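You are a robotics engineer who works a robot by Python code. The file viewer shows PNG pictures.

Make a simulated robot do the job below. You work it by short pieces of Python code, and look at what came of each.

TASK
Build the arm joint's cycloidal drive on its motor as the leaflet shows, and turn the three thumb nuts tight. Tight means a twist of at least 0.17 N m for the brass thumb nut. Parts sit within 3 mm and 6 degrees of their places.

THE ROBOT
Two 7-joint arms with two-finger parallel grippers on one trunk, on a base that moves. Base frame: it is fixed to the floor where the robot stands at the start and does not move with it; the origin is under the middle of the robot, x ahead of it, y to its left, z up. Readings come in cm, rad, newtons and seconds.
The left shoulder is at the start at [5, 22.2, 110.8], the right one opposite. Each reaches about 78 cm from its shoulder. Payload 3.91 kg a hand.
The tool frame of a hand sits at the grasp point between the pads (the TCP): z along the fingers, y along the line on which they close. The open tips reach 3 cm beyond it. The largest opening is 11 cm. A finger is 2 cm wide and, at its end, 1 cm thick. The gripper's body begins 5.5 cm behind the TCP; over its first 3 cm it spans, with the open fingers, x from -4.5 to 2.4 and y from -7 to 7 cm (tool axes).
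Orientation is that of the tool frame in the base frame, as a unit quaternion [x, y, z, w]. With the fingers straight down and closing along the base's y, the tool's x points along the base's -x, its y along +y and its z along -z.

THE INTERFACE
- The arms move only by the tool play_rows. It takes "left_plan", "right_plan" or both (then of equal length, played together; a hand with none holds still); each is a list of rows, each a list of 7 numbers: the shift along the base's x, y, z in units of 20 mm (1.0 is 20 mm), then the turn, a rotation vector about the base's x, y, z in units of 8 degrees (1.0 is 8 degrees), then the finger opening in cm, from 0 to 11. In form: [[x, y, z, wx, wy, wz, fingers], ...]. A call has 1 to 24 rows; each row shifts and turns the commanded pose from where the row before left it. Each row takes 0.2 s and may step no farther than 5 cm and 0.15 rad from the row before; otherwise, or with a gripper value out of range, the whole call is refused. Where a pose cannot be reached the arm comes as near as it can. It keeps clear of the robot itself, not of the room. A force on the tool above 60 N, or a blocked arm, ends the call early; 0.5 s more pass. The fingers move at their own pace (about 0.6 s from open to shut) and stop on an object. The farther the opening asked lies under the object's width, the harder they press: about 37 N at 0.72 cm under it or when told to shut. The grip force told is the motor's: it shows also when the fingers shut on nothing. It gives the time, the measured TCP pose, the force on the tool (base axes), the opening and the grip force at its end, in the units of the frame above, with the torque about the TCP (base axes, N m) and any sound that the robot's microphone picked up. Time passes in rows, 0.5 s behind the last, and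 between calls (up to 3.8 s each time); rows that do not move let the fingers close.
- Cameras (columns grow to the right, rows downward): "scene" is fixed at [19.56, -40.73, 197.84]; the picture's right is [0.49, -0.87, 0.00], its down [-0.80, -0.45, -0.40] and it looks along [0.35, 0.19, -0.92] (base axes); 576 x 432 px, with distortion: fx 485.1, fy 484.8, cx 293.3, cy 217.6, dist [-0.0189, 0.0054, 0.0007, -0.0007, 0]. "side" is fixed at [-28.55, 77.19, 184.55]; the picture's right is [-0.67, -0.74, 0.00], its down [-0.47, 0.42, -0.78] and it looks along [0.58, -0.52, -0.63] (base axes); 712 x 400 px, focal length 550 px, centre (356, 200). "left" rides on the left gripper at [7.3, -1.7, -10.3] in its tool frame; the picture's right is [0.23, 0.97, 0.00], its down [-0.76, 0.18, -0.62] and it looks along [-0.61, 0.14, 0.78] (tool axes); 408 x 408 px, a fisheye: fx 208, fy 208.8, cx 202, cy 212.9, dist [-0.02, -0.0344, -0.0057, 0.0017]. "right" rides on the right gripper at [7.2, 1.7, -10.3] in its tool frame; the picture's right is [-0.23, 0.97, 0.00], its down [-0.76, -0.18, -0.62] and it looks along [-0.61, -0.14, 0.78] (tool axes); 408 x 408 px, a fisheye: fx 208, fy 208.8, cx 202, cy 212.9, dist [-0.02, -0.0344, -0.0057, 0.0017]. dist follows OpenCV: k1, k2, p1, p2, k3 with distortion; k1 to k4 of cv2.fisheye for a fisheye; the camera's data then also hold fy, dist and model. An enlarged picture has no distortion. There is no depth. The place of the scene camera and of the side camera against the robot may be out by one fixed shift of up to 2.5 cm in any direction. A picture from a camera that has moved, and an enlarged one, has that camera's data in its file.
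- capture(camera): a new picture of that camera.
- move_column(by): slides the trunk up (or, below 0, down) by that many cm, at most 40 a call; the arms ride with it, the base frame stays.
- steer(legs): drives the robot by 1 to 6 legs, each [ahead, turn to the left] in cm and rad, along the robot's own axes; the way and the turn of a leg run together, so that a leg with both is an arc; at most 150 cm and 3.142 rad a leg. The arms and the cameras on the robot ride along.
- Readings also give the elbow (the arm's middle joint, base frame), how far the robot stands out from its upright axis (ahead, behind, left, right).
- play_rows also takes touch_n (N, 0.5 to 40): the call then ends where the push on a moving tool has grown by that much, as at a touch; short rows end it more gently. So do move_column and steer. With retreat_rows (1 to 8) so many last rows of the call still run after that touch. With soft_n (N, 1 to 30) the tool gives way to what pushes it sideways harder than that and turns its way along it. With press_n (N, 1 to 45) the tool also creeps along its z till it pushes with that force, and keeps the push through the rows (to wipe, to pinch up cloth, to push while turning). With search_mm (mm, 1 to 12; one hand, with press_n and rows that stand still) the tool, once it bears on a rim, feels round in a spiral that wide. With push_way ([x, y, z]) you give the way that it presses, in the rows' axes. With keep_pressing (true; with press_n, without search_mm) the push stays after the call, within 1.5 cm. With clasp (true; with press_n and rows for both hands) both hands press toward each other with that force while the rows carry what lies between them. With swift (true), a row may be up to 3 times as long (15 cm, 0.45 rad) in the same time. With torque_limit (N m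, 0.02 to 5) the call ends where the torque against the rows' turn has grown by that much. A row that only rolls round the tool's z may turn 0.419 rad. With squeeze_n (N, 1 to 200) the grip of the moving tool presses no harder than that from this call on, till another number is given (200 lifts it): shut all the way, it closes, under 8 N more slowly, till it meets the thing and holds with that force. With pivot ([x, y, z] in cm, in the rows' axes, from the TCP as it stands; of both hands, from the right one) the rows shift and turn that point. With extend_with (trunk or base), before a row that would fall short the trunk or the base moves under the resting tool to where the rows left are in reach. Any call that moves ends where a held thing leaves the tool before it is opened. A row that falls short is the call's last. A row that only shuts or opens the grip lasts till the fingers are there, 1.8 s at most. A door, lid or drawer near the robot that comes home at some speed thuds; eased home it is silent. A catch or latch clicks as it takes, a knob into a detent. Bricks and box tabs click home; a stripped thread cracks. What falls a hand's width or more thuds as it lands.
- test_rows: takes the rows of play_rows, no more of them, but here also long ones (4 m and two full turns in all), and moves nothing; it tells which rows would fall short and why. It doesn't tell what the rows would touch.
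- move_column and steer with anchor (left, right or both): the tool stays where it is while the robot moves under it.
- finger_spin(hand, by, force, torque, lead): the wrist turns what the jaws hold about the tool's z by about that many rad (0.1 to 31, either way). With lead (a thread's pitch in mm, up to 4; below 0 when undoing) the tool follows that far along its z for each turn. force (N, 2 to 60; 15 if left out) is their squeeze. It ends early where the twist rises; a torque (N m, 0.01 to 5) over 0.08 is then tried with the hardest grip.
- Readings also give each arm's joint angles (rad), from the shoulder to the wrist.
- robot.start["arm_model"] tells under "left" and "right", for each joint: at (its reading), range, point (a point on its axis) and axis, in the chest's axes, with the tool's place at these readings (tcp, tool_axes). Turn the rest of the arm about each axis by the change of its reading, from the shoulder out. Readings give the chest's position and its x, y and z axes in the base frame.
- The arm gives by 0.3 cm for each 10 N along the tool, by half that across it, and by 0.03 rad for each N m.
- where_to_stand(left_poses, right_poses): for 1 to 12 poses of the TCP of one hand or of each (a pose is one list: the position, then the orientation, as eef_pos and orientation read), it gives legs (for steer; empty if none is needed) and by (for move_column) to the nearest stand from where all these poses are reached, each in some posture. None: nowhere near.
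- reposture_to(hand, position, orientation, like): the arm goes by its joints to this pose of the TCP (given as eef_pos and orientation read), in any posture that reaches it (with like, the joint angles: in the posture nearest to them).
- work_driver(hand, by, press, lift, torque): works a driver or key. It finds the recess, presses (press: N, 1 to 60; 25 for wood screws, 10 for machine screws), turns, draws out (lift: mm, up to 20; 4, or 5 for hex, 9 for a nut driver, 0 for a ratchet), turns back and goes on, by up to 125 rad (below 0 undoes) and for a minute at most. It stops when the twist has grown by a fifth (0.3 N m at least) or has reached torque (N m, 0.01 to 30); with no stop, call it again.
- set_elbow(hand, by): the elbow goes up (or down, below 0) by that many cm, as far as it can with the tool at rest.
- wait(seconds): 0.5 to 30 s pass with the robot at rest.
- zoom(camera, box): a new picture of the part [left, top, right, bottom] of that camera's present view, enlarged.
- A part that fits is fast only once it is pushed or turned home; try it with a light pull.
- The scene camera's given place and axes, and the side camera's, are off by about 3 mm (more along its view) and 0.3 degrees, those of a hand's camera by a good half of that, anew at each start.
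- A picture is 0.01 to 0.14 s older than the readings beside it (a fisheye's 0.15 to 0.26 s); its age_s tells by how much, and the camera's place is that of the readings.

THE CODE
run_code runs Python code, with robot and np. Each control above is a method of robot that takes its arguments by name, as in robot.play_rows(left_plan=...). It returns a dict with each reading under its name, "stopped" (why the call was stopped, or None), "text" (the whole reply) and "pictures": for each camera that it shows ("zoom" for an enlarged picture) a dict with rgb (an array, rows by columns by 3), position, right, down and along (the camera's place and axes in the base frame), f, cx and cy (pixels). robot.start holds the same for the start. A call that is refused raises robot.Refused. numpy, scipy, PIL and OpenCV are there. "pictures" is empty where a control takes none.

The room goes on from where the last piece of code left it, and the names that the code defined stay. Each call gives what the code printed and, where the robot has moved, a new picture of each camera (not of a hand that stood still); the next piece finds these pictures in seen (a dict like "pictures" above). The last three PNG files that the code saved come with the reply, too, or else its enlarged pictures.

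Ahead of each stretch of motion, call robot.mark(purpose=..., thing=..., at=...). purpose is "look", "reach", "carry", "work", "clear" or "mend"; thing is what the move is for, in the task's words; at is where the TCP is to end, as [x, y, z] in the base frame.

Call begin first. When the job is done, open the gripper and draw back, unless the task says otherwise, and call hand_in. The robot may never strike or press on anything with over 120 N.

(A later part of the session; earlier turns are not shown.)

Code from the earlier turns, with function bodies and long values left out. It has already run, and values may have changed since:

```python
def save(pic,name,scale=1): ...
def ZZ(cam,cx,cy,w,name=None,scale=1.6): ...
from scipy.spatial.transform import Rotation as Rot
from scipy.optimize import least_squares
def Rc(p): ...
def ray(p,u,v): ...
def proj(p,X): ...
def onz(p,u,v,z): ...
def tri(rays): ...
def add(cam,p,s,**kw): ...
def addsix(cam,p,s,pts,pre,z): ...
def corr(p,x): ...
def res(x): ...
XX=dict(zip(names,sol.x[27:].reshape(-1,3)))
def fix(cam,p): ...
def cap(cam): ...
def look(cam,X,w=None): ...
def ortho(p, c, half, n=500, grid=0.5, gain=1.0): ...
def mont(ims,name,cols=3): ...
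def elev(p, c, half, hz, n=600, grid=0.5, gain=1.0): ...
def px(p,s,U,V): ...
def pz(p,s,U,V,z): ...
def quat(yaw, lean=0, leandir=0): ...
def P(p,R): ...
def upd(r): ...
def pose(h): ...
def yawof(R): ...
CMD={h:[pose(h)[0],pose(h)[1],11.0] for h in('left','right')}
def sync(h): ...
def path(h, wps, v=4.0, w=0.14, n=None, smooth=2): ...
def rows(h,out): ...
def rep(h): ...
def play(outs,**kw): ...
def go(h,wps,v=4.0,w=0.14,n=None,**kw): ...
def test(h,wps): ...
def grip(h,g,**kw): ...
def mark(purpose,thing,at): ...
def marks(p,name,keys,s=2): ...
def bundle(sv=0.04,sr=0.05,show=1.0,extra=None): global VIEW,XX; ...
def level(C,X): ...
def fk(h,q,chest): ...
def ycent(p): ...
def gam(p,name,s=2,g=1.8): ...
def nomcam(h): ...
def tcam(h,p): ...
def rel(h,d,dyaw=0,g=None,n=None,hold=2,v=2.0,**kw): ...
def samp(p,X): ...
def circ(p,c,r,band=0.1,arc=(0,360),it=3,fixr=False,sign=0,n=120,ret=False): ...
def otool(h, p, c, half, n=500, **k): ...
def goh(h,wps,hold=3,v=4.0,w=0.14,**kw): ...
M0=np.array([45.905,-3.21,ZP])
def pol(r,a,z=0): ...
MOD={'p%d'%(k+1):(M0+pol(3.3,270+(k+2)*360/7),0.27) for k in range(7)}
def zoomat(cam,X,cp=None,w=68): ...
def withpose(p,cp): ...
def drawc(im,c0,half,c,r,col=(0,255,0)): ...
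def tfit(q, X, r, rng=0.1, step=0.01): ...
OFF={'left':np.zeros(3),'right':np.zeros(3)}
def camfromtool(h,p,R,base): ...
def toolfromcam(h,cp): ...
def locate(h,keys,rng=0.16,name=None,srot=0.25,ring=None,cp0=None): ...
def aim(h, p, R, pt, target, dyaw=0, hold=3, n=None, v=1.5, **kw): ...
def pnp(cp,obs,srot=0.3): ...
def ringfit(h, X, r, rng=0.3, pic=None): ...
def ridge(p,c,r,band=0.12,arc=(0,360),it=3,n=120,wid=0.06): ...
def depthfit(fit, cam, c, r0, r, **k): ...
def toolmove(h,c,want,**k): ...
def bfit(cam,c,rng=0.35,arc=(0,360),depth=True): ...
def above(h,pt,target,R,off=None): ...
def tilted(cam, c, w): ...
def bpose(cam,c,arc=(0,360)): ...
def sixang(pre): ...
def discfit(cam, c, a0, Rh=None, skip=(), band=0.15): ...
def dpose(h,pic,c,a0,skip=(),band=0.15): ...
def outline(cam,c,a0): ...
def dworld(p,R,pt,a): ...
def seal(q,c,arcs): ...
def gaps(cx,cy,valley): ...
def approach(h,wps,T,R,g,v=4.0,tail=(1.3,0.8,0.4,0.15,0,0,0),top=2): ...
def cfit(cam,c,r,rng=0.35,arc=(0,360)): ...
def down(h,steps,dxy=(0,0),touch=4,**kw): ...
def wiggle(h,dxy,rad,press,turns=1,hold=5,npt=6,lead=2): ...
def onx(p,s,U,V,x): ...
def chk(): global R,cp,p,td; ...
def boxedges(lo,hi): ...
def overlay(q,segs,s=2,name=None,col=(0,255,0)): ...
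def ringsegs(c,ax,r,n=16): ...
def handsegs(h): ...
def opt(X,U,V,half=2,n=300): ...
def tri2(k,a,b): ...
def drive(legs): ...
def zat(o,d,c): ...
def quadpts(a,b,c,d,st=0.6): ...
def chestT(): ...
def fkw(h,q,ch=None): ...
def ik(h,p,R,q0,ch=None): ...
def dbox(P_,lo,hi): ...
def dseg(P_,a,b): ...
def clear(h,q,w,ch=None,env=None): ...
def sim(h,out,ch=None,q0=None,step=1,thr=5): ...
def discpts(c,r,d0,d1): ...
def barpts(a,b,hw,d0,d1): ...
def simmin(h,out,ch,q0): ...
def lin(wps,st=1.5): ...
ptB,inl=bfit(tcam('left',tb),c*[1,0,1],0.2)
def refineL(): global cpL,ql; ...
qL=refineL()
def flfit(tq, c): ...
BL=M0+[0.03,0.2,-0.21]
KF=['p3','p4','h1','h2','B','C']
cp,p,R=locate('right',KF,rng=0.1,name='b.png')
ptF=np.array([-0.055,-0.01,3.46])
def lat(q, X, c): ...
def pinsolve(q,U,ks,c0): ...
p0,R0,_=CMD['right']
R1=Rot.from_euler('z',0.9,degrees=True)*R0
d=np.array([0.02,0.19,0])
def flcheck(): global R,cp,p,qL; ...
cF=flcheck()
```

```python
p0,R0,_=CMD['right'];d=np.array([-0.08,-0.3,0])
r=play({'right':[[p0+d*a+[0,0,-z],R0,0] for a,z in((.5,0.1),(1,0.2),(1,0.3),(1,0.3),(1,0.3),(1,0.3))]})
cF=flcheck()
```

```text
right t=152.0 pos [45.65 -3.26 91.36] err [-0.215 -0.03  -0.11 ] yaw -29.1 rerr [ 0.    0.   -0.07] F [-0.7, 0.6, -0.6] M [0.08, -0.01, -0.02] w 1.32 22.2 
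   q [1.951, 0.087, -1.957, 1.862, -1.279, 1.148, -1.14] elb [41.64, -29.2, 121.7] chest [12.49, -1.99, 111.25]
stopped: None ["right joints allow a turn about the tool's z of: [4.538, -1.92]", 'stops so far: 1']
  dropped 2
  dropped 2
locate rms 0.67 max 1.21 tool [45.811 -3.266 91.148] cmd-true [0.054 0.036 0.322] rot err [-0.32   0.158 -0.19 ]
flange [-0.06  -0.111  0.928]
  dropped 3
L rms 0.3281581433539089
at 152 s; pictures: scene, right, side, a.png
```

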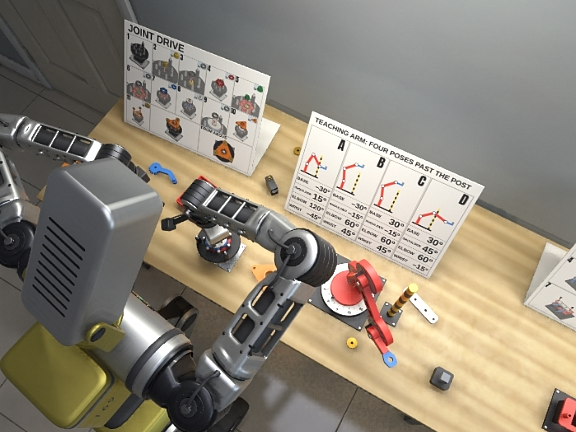

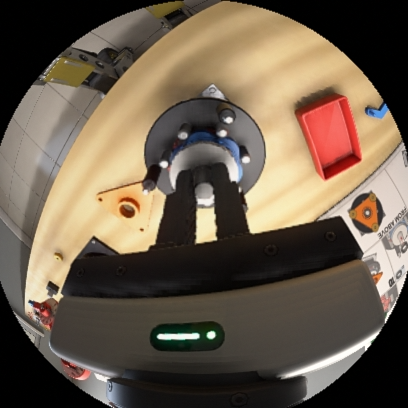

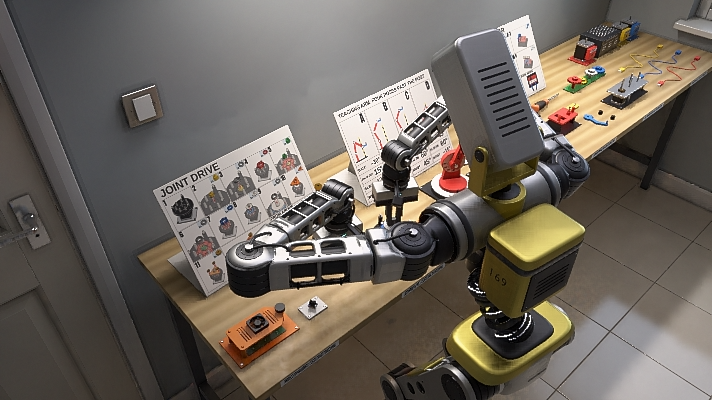

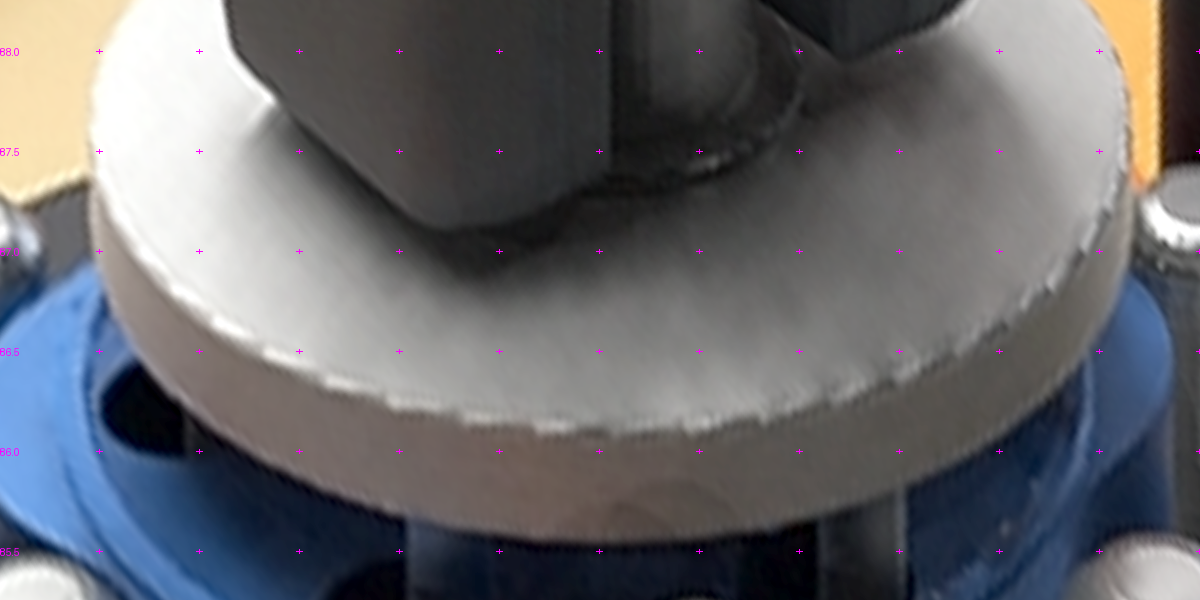

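```python
r=down('right',[0.06,0.08,0.1,0.12,0.12,0.12,0.1,0.1,0.1,0.1],(0.03,0.03),touch=4)
cF=flcheck()
gam(ZZ('right',204,172,110),'b.png',2,1.2)
```

```text
right t=154.8 pos [45.88 -3.19 90.62] err [-0.015  0.01   0.15 ] yaw -29.1 rerr [-0.22  0.06 -0.07] F [0.2, 0.8, 1.3] M [0.05, -0.03, -0.01] w 1.32 21.5 
   q [1.937, 0.082, -1.967, 1.859, -1.293, 1.14, -1.136] elb [42.18, -29.16, 121.25] chest [12.48, -1.99, 111.24]
stopped: stopped in row 10 (right hand): the force on the tool changed by as much as was asked; the commanded pose now lies on the row's line, as far along as the tool got ["right joints allow a turn about the tool's z of: [4.538, -1.92]", 'stops so far: 1', "stopped in row 10 (right hand): the force on the tool changed by as much as was asked; the commanded pose now lies on the row's line, as far along as the tool got"]
  dropped 2
  dropped 2
locate rms 0.57 max 1.11 tool [45.876 -3.366 90.444] cmd-true [0.019 0.166 0.176] rot err [ 0.144 -0.218  0.011]
flange [ 0.028 -0.183  0.224]
  dropped 3
L rms 0.31429910061975513
at 155 s; pictures: scene, right, side, a.png, b.png
```

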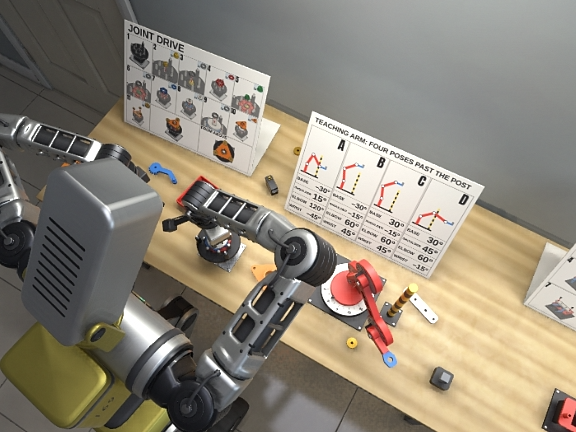

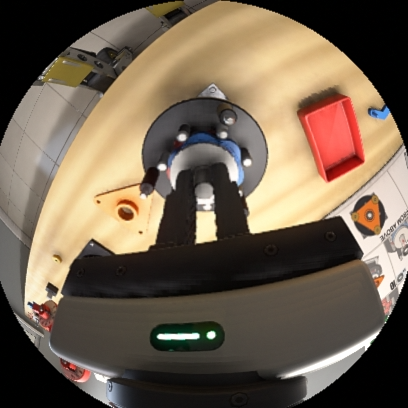

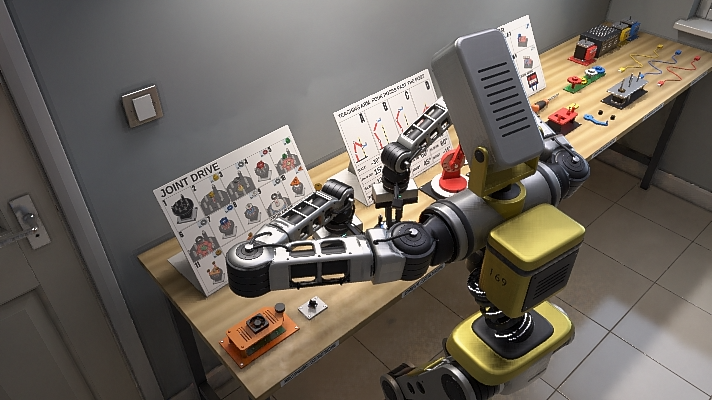

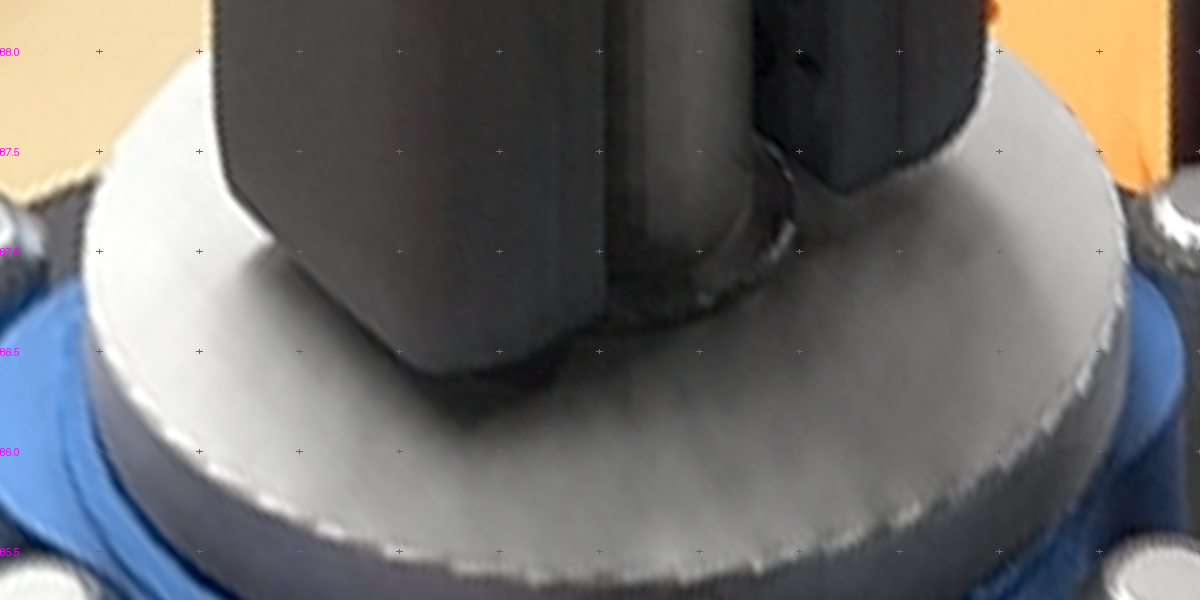

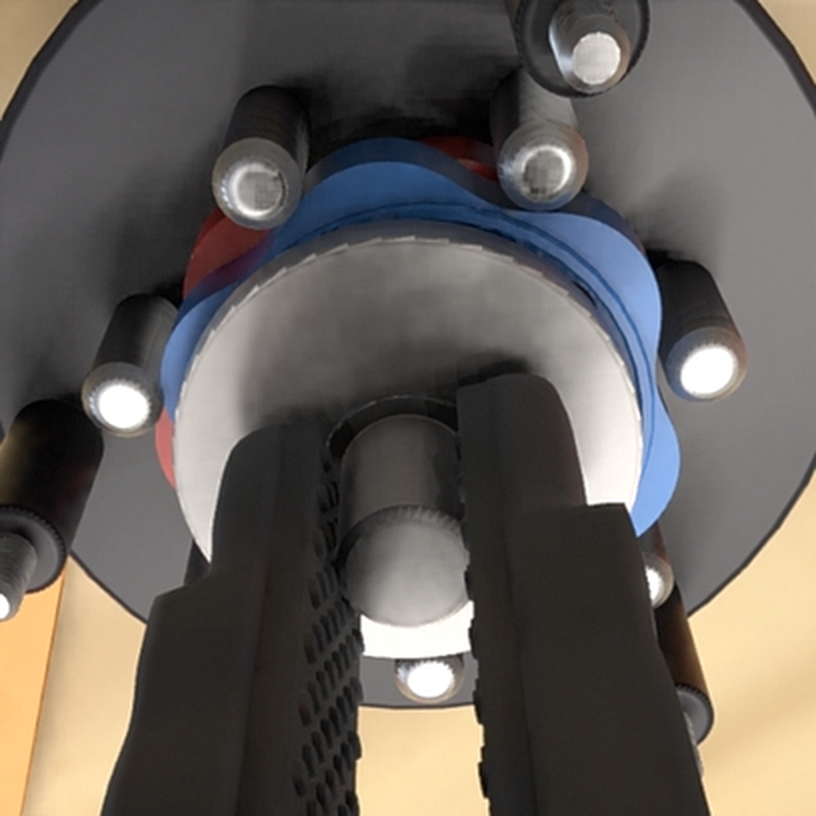

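```python
FT=M0+[0,-0.12,0.25+0.07]
qs=look('scene',M0);qd=look('side',M0)
a=circ(qs,FT,2.59,0.2,arc=(170,350));b=circ(qd,FT,2.6,0.2,arc=(-80,60));print(a[0]-M0,a[1:],b[0]-M0,b[1:])
c=circ(qL,FT-[0,0,.07],2.59,0.2,arc=(20,200));print(c[0]-M0,c[1:])
mont([drawc(ortho(qs,FT,3.6,550),FT,3.6,a[0],a[1]),drawc(ortho(qd,FT,3.6,550),FT,3.6,b[0],b[1]),drawc(ortho(qL,FT-[0,0,.07],3.6,550),FT,3.6,c[0],c[1])],'a.png')
```

```text
[-0.007 -0.05   0.32 ] (2.5997, 0.57) [ 0.055 -0.19   0.32 ] (2.5726, 0.47)
[ 0.073 -0.206  0.25 ] (2.6102, 0.95)
at 155 s; pictures: a.png
```

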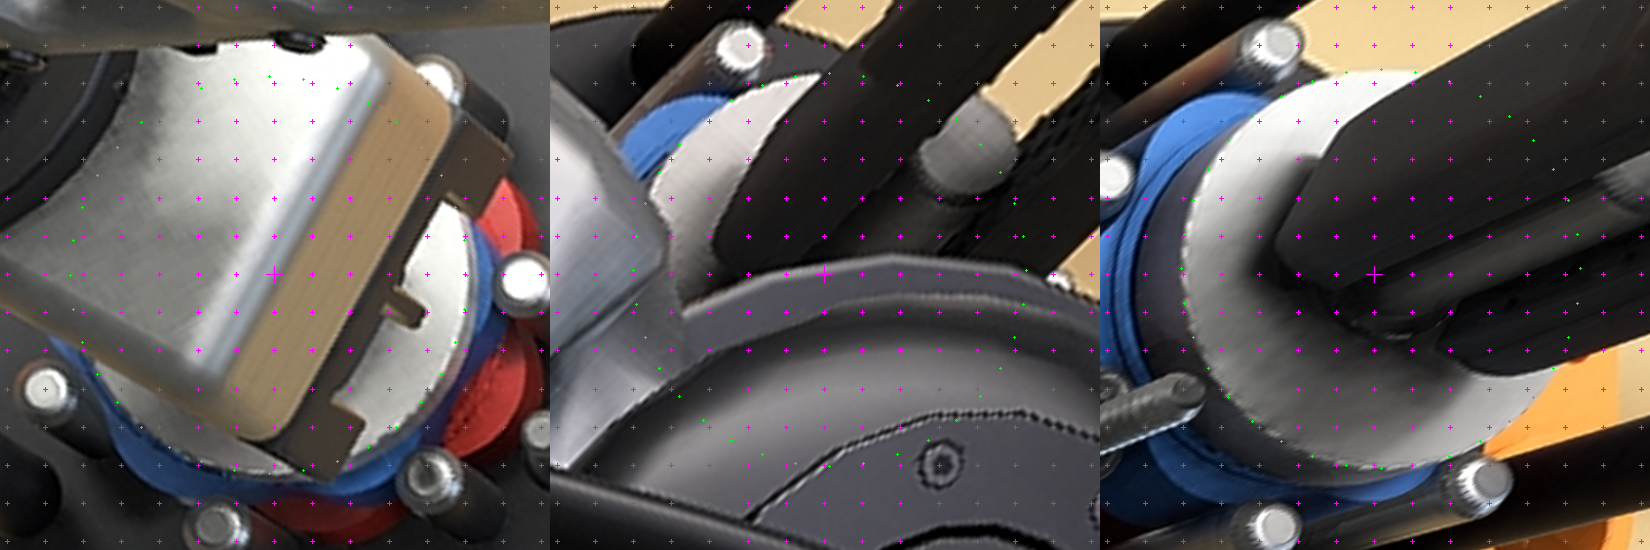

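```python
import inspect
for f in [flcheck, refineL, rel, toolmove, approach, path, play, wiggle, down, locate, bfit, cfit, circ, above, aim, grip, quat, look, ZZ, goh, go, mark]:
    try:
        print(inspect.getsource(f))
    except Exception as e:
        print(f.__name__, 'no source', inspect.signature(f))
print(CMD, OFF)
```

```text
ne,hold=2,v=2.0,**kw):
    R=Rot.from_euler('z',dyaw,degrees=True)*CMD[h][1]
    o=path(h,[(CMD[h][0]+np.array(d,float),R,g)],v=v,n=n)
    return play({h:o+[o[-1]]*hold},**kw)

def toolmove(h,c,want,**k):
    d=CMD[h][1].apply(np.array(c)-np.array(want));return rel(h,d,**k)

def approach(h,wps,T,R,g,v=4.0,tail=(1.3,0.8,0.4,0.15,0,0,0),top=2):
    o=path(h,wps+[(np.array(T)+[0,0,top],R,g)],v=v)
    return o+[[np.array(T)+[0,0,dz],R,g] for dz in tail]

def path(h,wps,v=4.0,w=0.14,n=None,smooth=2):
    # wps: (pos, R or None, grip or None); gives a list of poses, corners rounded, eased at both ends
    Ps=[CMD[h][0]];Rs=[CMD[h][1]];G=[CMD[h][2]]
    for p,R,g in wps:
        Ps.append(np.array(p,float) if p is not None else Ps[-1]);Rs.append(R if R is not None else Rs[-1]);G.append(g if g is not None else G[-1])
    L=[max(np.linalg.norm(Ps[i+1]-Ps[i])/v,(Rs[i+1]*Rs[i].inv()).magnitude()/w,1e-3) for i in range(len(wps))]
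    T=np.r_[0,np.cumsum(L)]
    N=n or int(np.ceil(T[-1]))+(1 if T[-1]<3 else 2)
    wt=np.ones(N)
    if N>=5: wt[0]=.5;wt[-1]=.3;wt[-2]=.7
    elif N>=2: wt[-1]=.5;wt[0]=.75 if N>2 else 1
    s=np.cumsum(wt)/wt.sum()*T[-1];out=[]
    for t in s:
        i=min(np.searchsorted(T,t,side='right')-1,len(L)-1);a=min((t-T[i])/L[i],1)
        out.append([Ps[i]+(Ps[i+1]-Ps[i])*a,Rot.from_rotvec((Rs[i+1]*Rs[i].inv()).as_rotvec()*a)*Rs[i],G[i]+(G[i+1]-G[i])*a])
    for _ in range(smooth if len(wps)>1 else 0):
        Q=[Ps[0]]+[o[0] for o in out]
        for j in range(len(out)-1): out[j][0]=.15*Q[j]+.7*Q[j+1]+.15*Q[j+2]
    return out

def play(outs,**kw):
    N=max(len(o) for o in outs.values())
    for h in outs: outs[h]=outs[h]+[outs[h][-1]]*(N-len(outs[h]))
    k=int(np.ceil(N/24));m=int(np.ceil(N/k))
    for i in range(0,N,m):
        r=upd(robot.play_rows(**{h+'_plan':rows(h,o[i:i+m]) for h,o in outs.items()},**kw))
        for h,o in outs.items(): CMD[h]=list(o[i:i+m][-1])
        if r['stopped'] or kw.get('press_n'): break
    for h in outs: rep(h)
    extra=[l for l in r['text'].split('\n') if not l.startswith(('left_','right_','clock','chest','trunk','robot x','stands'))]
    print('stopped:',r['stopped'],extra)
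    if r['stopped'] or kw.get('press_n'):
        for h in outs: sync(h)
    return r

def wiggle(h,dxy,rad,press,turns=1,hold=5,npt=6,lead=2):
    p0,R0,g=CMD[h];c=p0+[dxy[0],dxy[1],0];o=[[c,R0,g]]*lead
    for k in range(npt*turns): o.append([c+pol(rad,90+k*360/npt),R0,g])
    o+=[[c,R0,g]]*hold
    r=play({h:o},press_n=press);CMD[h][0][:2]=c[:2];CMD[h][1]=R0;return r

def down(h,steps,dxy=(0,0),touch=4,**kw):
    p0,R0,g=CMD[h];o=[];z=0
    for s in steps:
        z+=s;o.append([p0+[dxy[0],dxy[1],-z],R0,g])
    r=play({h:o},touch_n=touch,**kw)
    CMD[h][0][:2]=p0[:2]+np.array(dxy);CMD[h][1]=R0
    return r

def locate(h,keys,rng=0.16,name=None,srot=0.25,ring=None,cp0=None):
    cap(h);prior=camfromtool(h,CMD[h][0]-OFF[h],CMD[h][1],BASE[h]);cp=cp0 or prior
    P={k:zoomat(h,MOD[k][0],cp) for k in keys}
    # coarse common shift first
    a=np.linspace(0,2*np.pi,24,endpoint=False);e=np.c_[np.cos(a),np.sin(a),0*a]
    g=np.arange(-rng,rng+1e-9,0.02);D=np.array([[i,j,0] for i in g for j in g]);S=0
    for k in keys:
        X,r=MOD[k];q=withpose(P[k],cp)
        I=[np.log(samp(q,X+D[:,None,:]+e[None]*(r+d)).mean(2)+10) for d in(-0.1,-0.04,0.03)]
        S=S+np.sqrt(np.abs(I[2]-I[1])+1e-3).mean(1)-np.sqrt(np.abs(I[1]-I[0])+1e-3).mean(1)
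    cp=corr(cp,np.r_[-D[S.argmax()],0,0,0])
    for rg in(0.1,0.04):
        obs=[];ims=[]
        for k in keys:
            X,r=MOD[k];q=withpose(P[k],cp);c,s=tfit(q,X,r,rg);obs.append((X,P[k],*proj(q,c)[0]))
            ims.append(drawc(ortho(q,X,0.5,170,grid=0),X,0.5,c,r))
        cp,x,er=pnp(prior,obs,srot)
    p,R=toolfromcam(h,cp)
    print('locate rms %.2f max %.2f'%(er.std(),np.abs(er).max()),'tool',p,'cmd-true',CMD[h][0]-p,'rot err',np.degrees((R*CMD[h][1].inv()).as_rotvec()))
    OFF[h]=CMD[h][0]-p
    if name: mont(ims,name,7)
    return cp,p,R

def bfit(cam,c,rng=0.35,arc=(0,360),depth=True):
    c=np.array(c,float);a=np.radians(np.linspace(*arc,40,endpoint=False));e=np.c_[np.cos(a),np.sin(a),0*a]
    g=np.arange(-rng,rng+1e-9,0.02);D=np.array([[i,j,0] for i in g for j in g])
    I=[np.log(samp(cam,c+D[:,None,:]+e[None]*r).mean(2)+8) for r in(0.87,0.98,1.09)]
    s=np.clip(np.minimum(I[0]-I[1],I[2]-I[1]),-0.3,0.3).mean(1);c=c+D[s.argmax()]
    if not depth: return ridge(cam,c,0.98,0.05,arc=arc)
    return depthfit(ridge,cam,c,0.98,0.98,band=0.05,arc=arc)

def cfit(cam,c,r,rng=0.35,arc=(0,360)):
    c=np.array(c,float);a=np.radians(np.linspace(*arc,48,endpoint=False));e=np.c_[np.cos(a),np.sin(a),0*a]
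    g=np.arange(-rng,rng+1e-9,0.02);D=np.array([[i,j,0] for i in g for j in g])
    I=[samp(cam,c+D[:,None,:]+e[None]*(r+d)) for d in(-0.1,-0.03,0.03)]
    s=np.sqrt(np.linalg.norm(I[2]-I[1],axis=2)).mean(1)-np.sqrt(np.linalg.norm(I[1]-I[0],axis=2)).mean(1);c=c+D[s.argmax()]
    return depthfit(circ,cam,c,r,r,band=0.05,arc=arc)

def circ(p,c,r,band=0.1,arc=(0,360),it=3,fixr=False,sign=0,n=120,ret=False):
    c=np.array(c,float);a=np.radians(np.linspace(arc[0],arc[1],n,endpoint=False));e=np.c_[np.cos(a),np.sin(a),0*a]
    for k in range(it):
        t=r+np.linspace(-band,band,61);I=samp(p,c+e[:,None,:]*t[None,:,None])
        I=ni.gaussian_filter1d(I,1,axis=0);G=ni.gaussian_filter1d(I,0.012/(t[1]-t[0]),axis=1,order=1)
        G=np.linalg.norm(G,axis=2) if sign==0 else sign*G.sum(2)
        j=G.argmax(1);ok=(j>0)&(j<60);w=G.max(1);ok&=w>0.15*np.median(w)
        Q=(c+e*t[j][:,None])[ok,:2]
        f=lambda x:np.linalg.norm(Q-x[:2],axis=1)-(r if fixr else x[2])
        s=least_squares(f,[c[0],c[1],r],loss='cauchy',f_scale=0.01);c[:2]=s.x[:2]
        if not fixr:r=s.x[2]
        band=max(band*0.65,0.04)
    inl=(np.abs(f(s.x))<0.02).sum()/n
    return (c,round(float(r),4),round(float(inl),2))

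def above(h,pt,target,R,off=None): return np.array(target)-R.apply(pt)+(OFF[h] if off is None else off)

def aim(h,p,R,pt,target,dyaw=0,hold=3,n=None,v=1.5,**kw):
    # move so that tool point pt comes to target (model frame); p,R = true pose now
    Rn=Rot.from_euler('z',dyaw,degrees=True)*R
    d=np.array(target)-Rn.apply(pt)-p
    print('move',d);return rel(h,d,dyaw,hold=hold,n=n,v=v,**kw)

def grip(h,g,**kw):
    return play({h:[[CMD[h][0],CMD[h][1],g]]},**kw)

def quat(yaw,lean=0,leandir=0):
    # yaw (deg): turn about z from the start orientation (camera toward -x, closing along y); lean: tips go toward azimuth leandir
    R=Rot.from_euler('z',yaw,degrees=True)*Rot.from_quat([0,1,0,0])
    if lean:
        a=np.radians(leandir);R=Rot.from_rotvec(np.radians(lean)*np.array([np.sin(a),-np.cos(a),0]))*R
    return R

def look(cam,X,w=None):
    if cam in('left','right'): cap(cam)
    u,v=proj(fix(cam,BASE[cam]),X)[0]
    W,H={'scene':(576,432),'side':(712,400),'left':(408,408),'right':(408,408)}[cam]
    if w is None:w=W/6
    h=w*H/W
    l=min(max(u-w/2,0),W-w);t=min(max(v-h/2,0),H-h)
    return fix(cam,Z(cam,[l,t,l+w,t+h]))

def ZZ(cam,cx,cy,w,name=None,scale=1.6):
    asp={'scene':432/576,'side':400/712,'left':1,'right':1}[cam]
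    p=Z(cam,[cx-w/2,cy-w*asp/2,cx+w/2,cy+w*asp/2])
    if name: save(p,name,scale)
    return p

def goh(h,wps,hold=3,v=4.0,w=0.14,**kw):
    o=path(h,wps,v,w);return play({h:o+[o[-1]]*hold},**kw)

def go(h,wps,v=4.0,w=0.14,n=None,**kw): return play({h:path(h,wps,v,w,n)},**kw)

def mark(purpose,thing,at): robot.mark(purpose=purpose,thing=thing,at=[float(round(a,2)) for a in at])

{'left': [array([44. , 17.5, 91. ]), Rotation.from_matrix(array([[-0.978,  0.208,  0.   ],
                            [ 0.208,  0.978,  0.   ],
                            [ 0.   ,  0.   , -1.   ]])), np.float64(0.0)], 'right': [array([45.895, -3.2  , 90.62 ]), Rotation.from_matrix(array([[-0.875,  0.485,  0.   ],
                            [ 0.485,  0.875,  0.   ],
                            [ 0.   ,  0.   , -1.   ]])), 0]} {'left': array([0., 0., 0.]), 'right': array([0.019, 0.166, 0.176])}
at 155 s; pictures: none, as the robot has not moved
```

```python
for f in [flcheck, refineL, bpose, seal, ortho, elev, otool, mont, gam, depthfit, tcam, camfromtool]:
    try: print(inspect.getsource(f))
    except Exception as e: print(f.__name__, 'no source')
a=look('scene',M0,70);b=look('side',M0,100);c=look('left',M0+[0,0,1],100);d=look('right',M0,200)
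mont([a['rgb'],b['rgb'],c['rgb'],d['rgb']],'m.png',2)
```

```text
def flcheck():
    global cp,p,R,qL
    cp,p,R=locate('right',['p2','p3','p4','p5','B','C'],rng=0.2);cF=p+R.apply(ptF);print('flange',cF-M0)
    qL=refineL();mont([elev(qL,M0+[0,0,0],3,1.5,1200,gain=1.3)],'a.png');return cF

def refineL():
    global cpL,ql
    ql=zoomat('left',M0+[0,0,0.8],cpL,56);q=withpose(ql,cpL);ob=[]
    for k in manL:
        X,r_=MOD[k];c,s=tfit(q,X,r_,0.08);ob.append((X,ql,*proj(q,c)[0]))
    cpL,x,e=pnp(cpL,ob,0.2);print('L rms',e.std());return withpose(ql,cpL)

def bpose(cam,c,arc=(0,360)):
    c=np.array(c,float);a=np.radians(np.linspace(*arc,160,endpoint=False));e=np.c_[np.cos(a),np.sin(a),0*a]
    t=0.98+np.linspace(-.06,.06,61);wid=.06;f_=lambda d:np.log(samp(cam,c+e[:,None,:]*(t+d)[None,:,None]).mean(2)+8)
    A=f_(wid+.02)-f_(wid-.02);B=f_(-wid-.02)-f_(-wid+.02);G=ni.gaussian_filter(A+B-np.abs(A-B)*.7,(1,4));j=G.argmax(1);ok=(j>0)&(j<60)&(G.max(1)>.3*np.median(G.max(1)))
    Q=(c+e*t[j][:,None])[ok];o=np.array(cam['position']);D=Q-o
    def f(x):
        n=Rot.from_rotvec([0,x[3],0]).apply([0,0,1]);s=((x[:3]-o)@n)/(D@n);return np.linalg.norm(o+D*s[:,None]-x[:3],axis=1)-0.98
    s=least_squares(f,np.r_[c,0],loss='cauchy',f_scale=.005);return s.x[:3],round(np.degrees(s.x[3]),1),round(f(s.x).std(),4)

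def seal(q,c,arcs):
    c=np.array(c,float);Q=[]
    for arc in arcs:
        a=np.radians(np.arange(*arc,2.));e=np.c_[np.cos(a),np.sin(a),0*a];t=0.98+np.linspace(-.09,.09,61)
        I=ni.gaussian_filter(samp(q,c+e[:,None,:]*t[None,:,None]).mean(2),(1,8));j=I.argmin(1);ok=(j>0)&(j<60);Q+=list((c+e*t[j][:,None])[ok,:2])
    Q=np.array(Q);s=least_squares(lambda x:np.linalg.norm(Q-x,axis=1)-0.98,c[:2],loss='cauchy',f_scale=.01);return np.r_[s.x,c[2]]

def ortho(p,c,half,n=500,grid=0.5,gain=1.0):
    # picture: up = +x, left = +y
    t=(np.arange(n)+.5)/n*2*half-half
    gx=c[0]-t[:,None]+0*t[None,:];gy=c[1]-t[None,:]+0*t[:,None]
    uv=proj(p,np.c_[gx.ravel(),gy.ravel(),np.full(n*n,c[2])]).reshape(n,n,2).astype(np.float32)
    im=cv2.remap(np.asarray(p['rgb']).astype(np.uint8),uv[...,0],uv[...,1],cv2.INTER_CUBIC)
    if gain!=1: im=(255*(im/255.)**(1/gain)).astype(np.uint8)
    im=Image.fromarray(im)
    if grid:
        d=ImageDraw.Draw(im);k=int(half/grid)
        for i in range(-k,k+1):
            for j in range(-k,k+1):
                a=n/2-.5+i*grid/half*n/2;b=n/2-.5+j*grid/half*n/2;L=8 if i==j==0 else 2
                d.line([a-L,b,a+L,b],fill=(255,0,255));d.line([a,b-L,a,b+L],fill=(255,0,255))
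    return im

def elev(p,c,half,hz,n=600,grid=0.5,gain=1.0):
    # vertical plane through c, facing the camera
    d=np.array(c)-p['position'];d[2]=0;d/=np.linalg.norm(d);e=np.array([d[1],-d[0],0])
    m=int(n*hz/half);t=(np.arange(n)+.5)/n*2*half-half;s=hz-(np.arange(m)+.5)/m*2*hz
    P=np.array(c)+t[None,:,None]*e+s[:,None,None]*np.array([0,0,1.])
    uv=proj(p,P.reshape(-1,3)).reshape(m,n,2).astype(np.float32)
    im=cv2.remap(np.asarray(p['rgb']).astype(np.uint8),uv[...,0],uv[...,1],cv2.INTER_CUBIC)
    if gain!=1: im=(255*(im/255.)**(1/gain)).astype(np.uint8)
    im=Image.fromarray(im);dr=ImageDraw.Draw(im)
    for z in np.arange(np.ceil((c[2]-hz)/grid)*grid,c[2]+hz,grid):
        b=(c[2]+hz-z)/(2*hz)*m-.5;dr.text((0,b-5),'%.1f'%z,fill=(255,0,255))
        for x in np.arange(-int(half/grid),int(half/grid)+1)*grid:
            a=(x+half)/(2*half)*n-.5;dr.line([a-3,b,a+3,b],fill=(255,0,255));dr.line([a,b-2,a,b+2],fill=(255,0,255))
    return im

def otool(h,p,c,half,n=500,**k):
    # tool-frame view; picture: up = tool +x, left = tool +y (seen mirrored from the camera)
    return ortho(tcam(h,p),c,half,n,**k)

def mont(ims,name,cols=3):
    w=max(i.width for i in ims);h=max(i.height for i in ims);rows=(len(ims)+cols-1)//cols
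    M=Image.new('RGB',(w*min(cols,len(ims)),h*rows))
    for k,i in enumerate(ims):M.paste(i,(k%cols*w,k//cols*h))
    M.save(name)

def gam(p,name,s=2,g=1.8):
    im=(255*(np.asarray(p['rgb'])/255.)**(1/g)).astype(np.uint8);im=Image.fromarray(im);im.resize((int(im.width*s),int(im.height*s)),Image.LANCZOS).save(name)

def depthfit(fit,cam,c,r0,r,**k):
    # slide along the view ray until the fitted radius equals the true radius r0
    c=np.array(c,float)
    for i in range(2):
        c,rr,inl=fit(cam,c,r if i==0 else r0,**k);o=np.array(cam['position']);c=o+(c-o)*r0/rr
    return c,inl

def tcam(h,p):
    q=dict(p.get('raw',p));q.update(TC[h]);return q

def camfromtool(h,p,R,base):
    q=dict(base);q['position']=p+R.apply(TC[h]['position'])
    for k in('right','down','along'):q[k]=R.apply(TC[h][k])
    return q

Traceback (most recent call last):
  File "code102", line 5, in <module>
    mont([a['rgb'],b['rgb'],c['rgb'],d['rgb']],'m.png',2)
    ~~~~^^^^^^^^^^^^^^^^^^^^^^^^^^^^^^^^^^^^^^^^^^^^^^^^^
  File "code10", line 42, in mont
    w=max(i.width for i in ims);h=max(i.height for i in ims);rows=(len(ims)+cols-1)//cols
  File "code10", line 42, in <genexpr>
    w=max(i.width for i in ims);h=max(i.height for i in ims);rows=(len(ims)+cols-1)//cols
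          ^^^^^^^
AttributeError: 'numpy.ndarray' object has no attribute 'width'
at 155 s; pictures: 622_zoom.png, 624_zoom.png, 626_zoom.png
```

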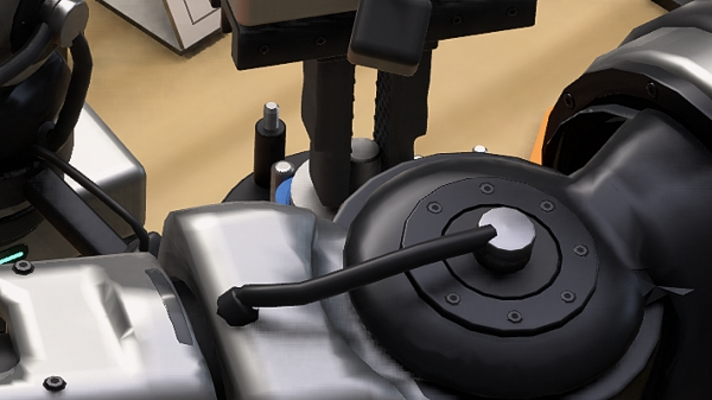

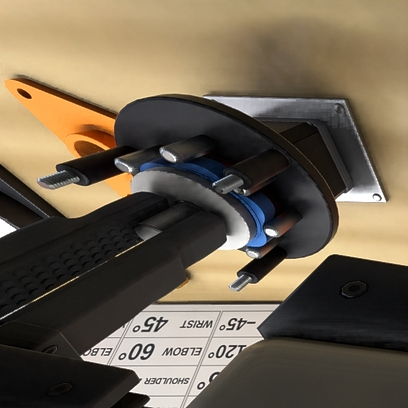

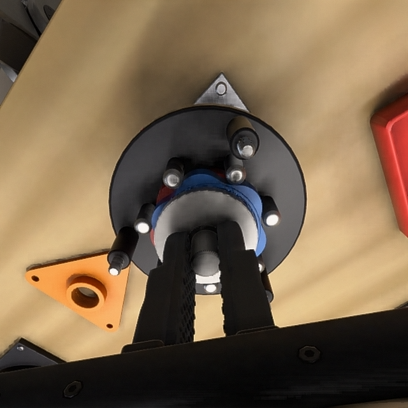

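```python
s=robot.capture(camera='scene')['pictures']['scene'];save(s,'a.png',2)
s2=robot.capture(camera='side')['pictures']['side'];save(s2,'b.png',1.6)
cF=flcheck()
```

```text
dropped 2
  dropped 2
locate rms 0.67 max 1.17 tool [45.854 -3.393 90.426] cmd-true [0.041 0.193 0.194] rot err [ 0.5   -0.413 -0.178]
flange [ 0.018 -0.188  0.206]
  dropped 2
L rms 0.3375183053466288
at 155 s; pictures: b.png, a.png
```

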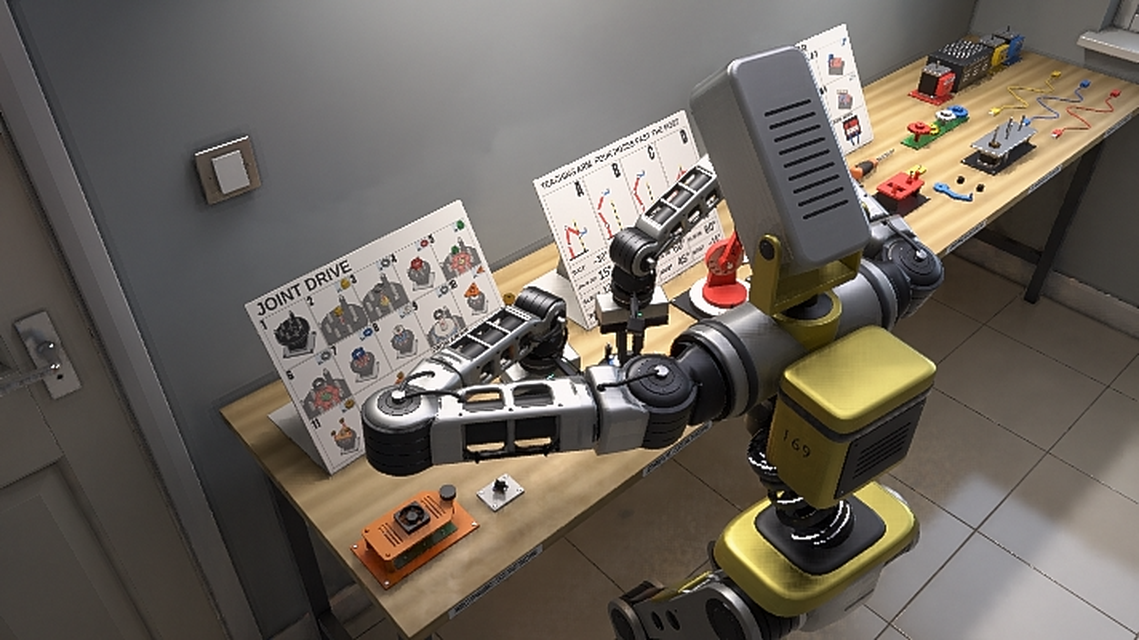

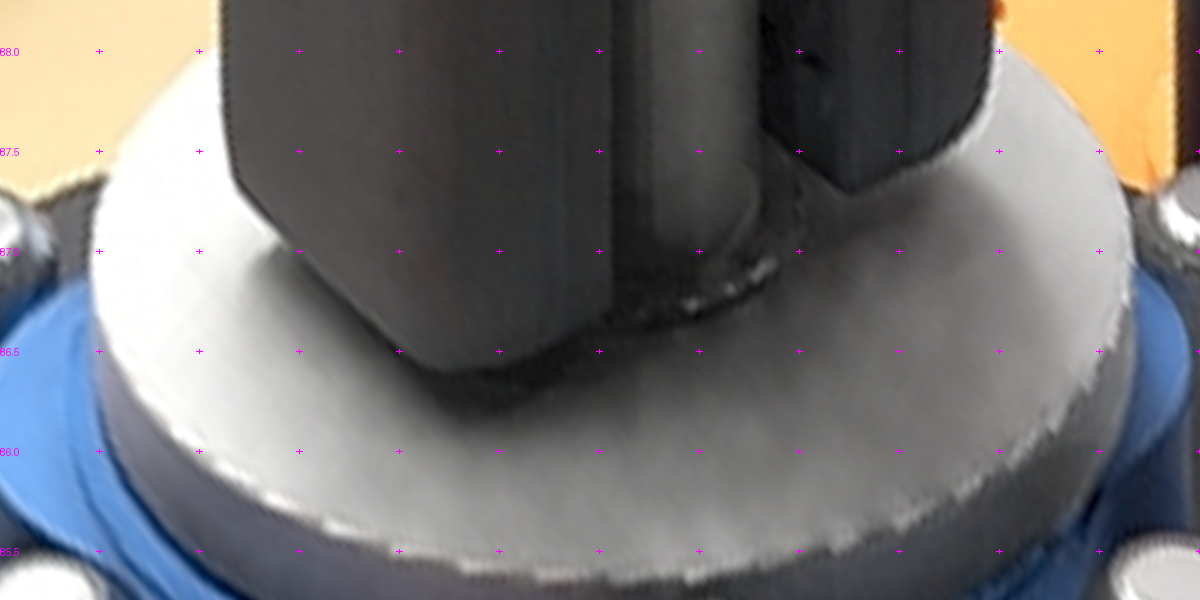

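```python
mark('work','output flange',CMD['right'][0]+[0,0.14,0])
r=rel('right',[-0.01,0.14,0],n=2,hold=2)
cF=flcheck()
q=look('scene',M0,70);save(q,'b.png',1.5)
```

```text
right t=155.6 pos [45.99 -3.1  90.7 ] err [ 0.105 -0.04   0.08 ] yaw -29.1 rerr [-0.22  0.06 -0.07] F [-0.5, 0.3, 1.0] M [-0.01, -0.02, -0.03] w 1.32 21.7 
   q [1.937, 0.08, -1.967, 1.859, -1.293, 1.14, -1.134] elb [42.18, -29.16, 121.25] chest [12.48, -2.0, 111.25]
stopped: None ["right joints allow a turn about the tool's z of: [4.538, -1.92]", 'stops so far: 1']
  dropped 2
  dropped 2
locate rms 0.53 max 0.66 tool [45.836 -3.218 90.503] cmd-true [0.049 0.158 0.117] rot err [ 0.089  0.415 -0.018]
flange [-0.051 -0.038  0.282]
  dropped 1
L rms 0.3294279443093615
at 156 s; pictures: scene, side, a.png, b.png
```

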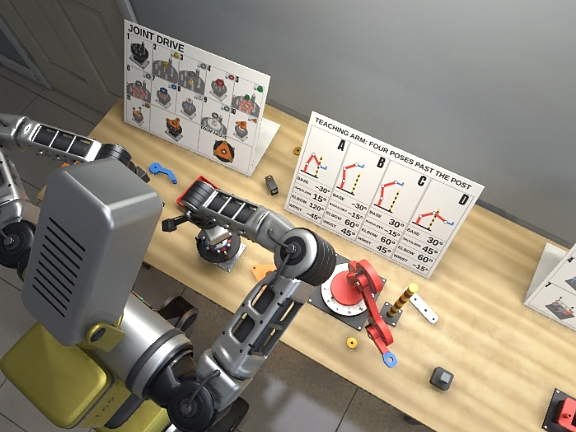

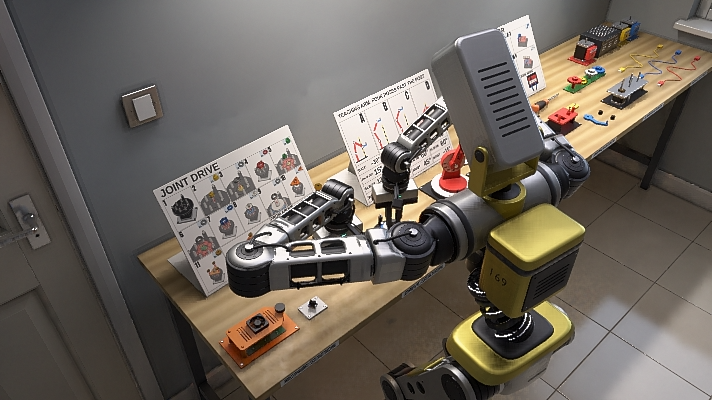

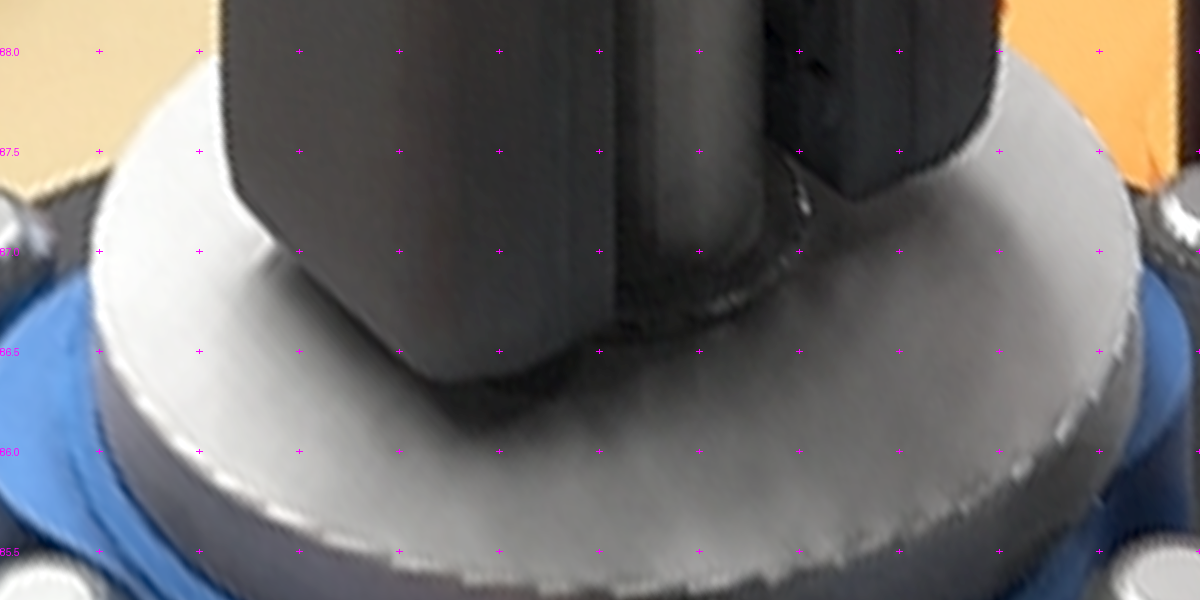

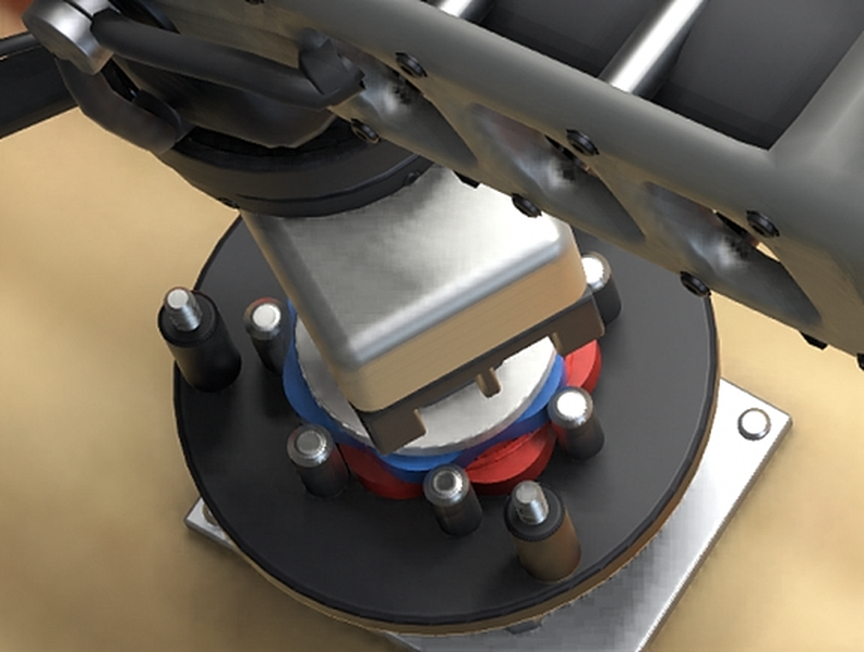

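```python
print(XX.keys()); print({k:XX[k] for k in XX if k[0] in 'LN'}); print(ptB)
q=look('scene',[45.85,-17.9,79],60);save(q,'b.png',1.5)
```

```text
dict_keys(['A', 'B', 'B1', 'B2', 'B3', 'C', 'G', 'L1', 'L2', 'L3', 'M1', 'M2', 'N1', 'N2', 'O1', 'O2', 'T1', 'T2', 'T3', 'W1', 'W2', 'W3', 'W4', 'Y', 'b0', 'b1', 'b2', 'b3', 'b4', 'b5', 'p1', 'p2', 'p3', 'p4', 'p5', 'p6', 'p7', 'r0', 'r1', 'r2', 'r3', 'r4', 'r5', 'sh'])
{'L1': array([ 45.766, -13.195,  78.52 ]), 'L2': array([ 49.943, -20.176,  78.521]), 'L3': array([ 41.824, -20.286,  78.522]), 'N1': array([ 59.553, -24.429,  79.261]), 'N2': array([ 41.267, -43.492,  79.258])}
[-0.127 -0.005  2.542]
at 156 s; pictures: b.png
```

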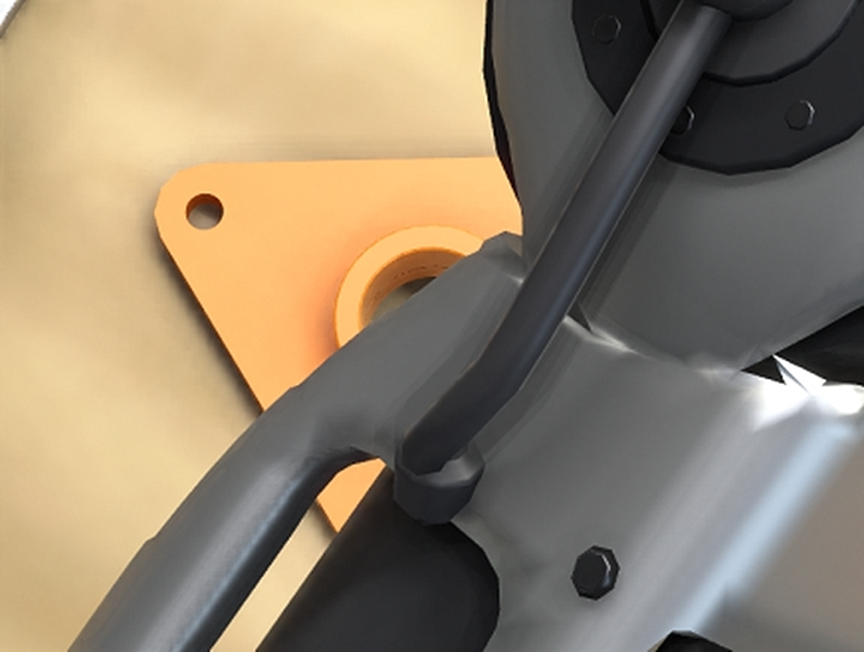

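```python
LID=np.array([45.845,-17.886,79.5])
pR=CMD['right'][0].copy();RR=quat(-29)
TR=LID+[0,0,4.8]+[0,0.0,0]
oR=[[pR,RR,2.6],[pR,RR,2.6],[pR+[0,0,0.8],RR,2.6]]
sv=CMD['right'];CMD['right']=oR[-1]
oR+=approach('right',[(pR+[0,0,3.6],RR,3.0),([45.9,-12,93.3],RR,4.8),(TR+[0,0.5,4.5],RR,4.8)],TR,RR,4.8,tail=(1.2,0.6,0.2,0,0,0))
CMD['right']=sv
RL=quat(-12);SH=M0+[0,0,2.31]
TL=above('left',ptB,SH+[0,0,0.69+0.6],RL)
oL=approach('left',[([45,8,94.6],RL,0)],TL,RL,0,top=1.6,tail=(1.0,0.5,0.2,0,0,0,0))
print(len(oR),len(oL),TL)
oL=[CMD['left']]*(len(oR)-len(oL)+2)+oL
N=max(len(oL),len(oR));oR+=[oR[-1]]*(N-len(oR))
for a,b in zip(oL,oR): print(a[0].round(1),b[0].round(1),round(float(np.linalg.norm((a[0]-b[0])[:2])),1))
q=sim('right',oR,step=4);q=sim('left',oL,step=4)
```

```text
17 15 [45.781 -3.178 92.902]
[44.  17.5 91. ] [45.9 -3.1 90.6] 20.6
[44.  17.5 91. ] [45.9 -3.1 90.6] 20.6
[44.  17.5 91. ] [45.9 -3.1 91.4] 20.6
[44.  17.5 91. ] [45.9 -3.6 92.9] 21.2
[44.2 15.6 91.7] [45.9 -5.5 93.7] 21.2
[44.5 12.9 92.7] [45.9 -8.5 93.6] 21.4
[44.8  9.8 93.8] [ 45.9 -11.5  92.9] 21.4
[45.1  6.6 94.4] [ 45.9 -14.2  91.3] 20.9
[45.3  3.4 94.5] [ 45.9 -16.4  89.3] 19.8
[45.5  0.4 94.5] [ 45.8 -17.5  87.5] 17.9
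[45.7 -1.8 94.5] [ 45.8 -17.9  86.3] 16.1
[45.8 -3.2 94.5] [ 45.8 -17.9  85.5] 14.7
[45.8 -3.2 93.9] [ 45.8 -17.9  84.9] 14.7
[45.8 -3.2 93.4] [ 45.8 -17.9  84.5] 14.7
[45.8 -3.2 93.1] [ 45.8 -17.9  84.3] 14.7
[45.8 -3.2 92.9] [ 45.8 -17.9  84.3] 14.7
[45.8 -3.2 92.9] [ 45.8 -17.9  84.3] 14.7
[45.8 -3.2 92.9] [ 45.8 -17.9  84.3] 14.7
[45.8 -3.2 92.9] [ 45.8 -17.9  84.3] 14.7
0 [45.9 -3.1 90.6] yaw -29 e 0.0 elb [ 42. -29. 121.] q7 -1.14 {'motor': (2.2, 'fing')}
4 [45.9 -5.5 93.7] yaw -29 e 0.0 elb [ 41. -32. 123.] q7 -1.18 {'motor': (2.3, 'fing')}
8 [ 45.9 -16.4  89.3] yaw -29 e 0.0 elb [ 37. -41. 121.] q7 -1.32 {'motor': (4.0, 'fing')}
12 [ 45.8 -17.9  84.9] yaw -29 e 0.0 elb [ 38. -42. 118.] q7 -1.31 {}
16 [ 45.8 -17.9  84.3] yaw -29 e 0.0 elb [ 38. -41. 118.] q7 -1.30 {}
18 [ 45.8 -17.9  84.3] yaw -29 e 0.0 elb [ 38. -41. 118.] q7 -1.30 {}
0 [44.  17.5 91. ] yaw -12 e 0.0 elb [ 36.  45. 113.] q7 -2.01 {}
4 [44.2 15.6 91.7] yaw -12 e 0.0 elb [ 38.  44. 113.] q7 -1.94 {}
8 [45.3  3.4 94.5] yaw -12 e 0.0 elb [ 47.  32. 116.] q7 -1.65 {'motor': (3.2, 'fing')}
12 [45.8 -3.2 93.9] yaw -12 e 0.0 elb [ 49.  25. 116.] q7 -1.59 {'motor': (3.2, 'fing')}
16 [45.8 -3.2 92.9] yaw -12 e 0.0 elb [ 49.  25. 116.] q7 -1.58 {'motor': (2.5, 'fing')}
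18 [45.8 -3.2 92.9] yaw -12 e 0.0 elb [ 49.  25. 116.] q7 -1.58 {'motor': (2.5, 'fing')}
at 156 s; pictures: none, as the robot has not moved
```

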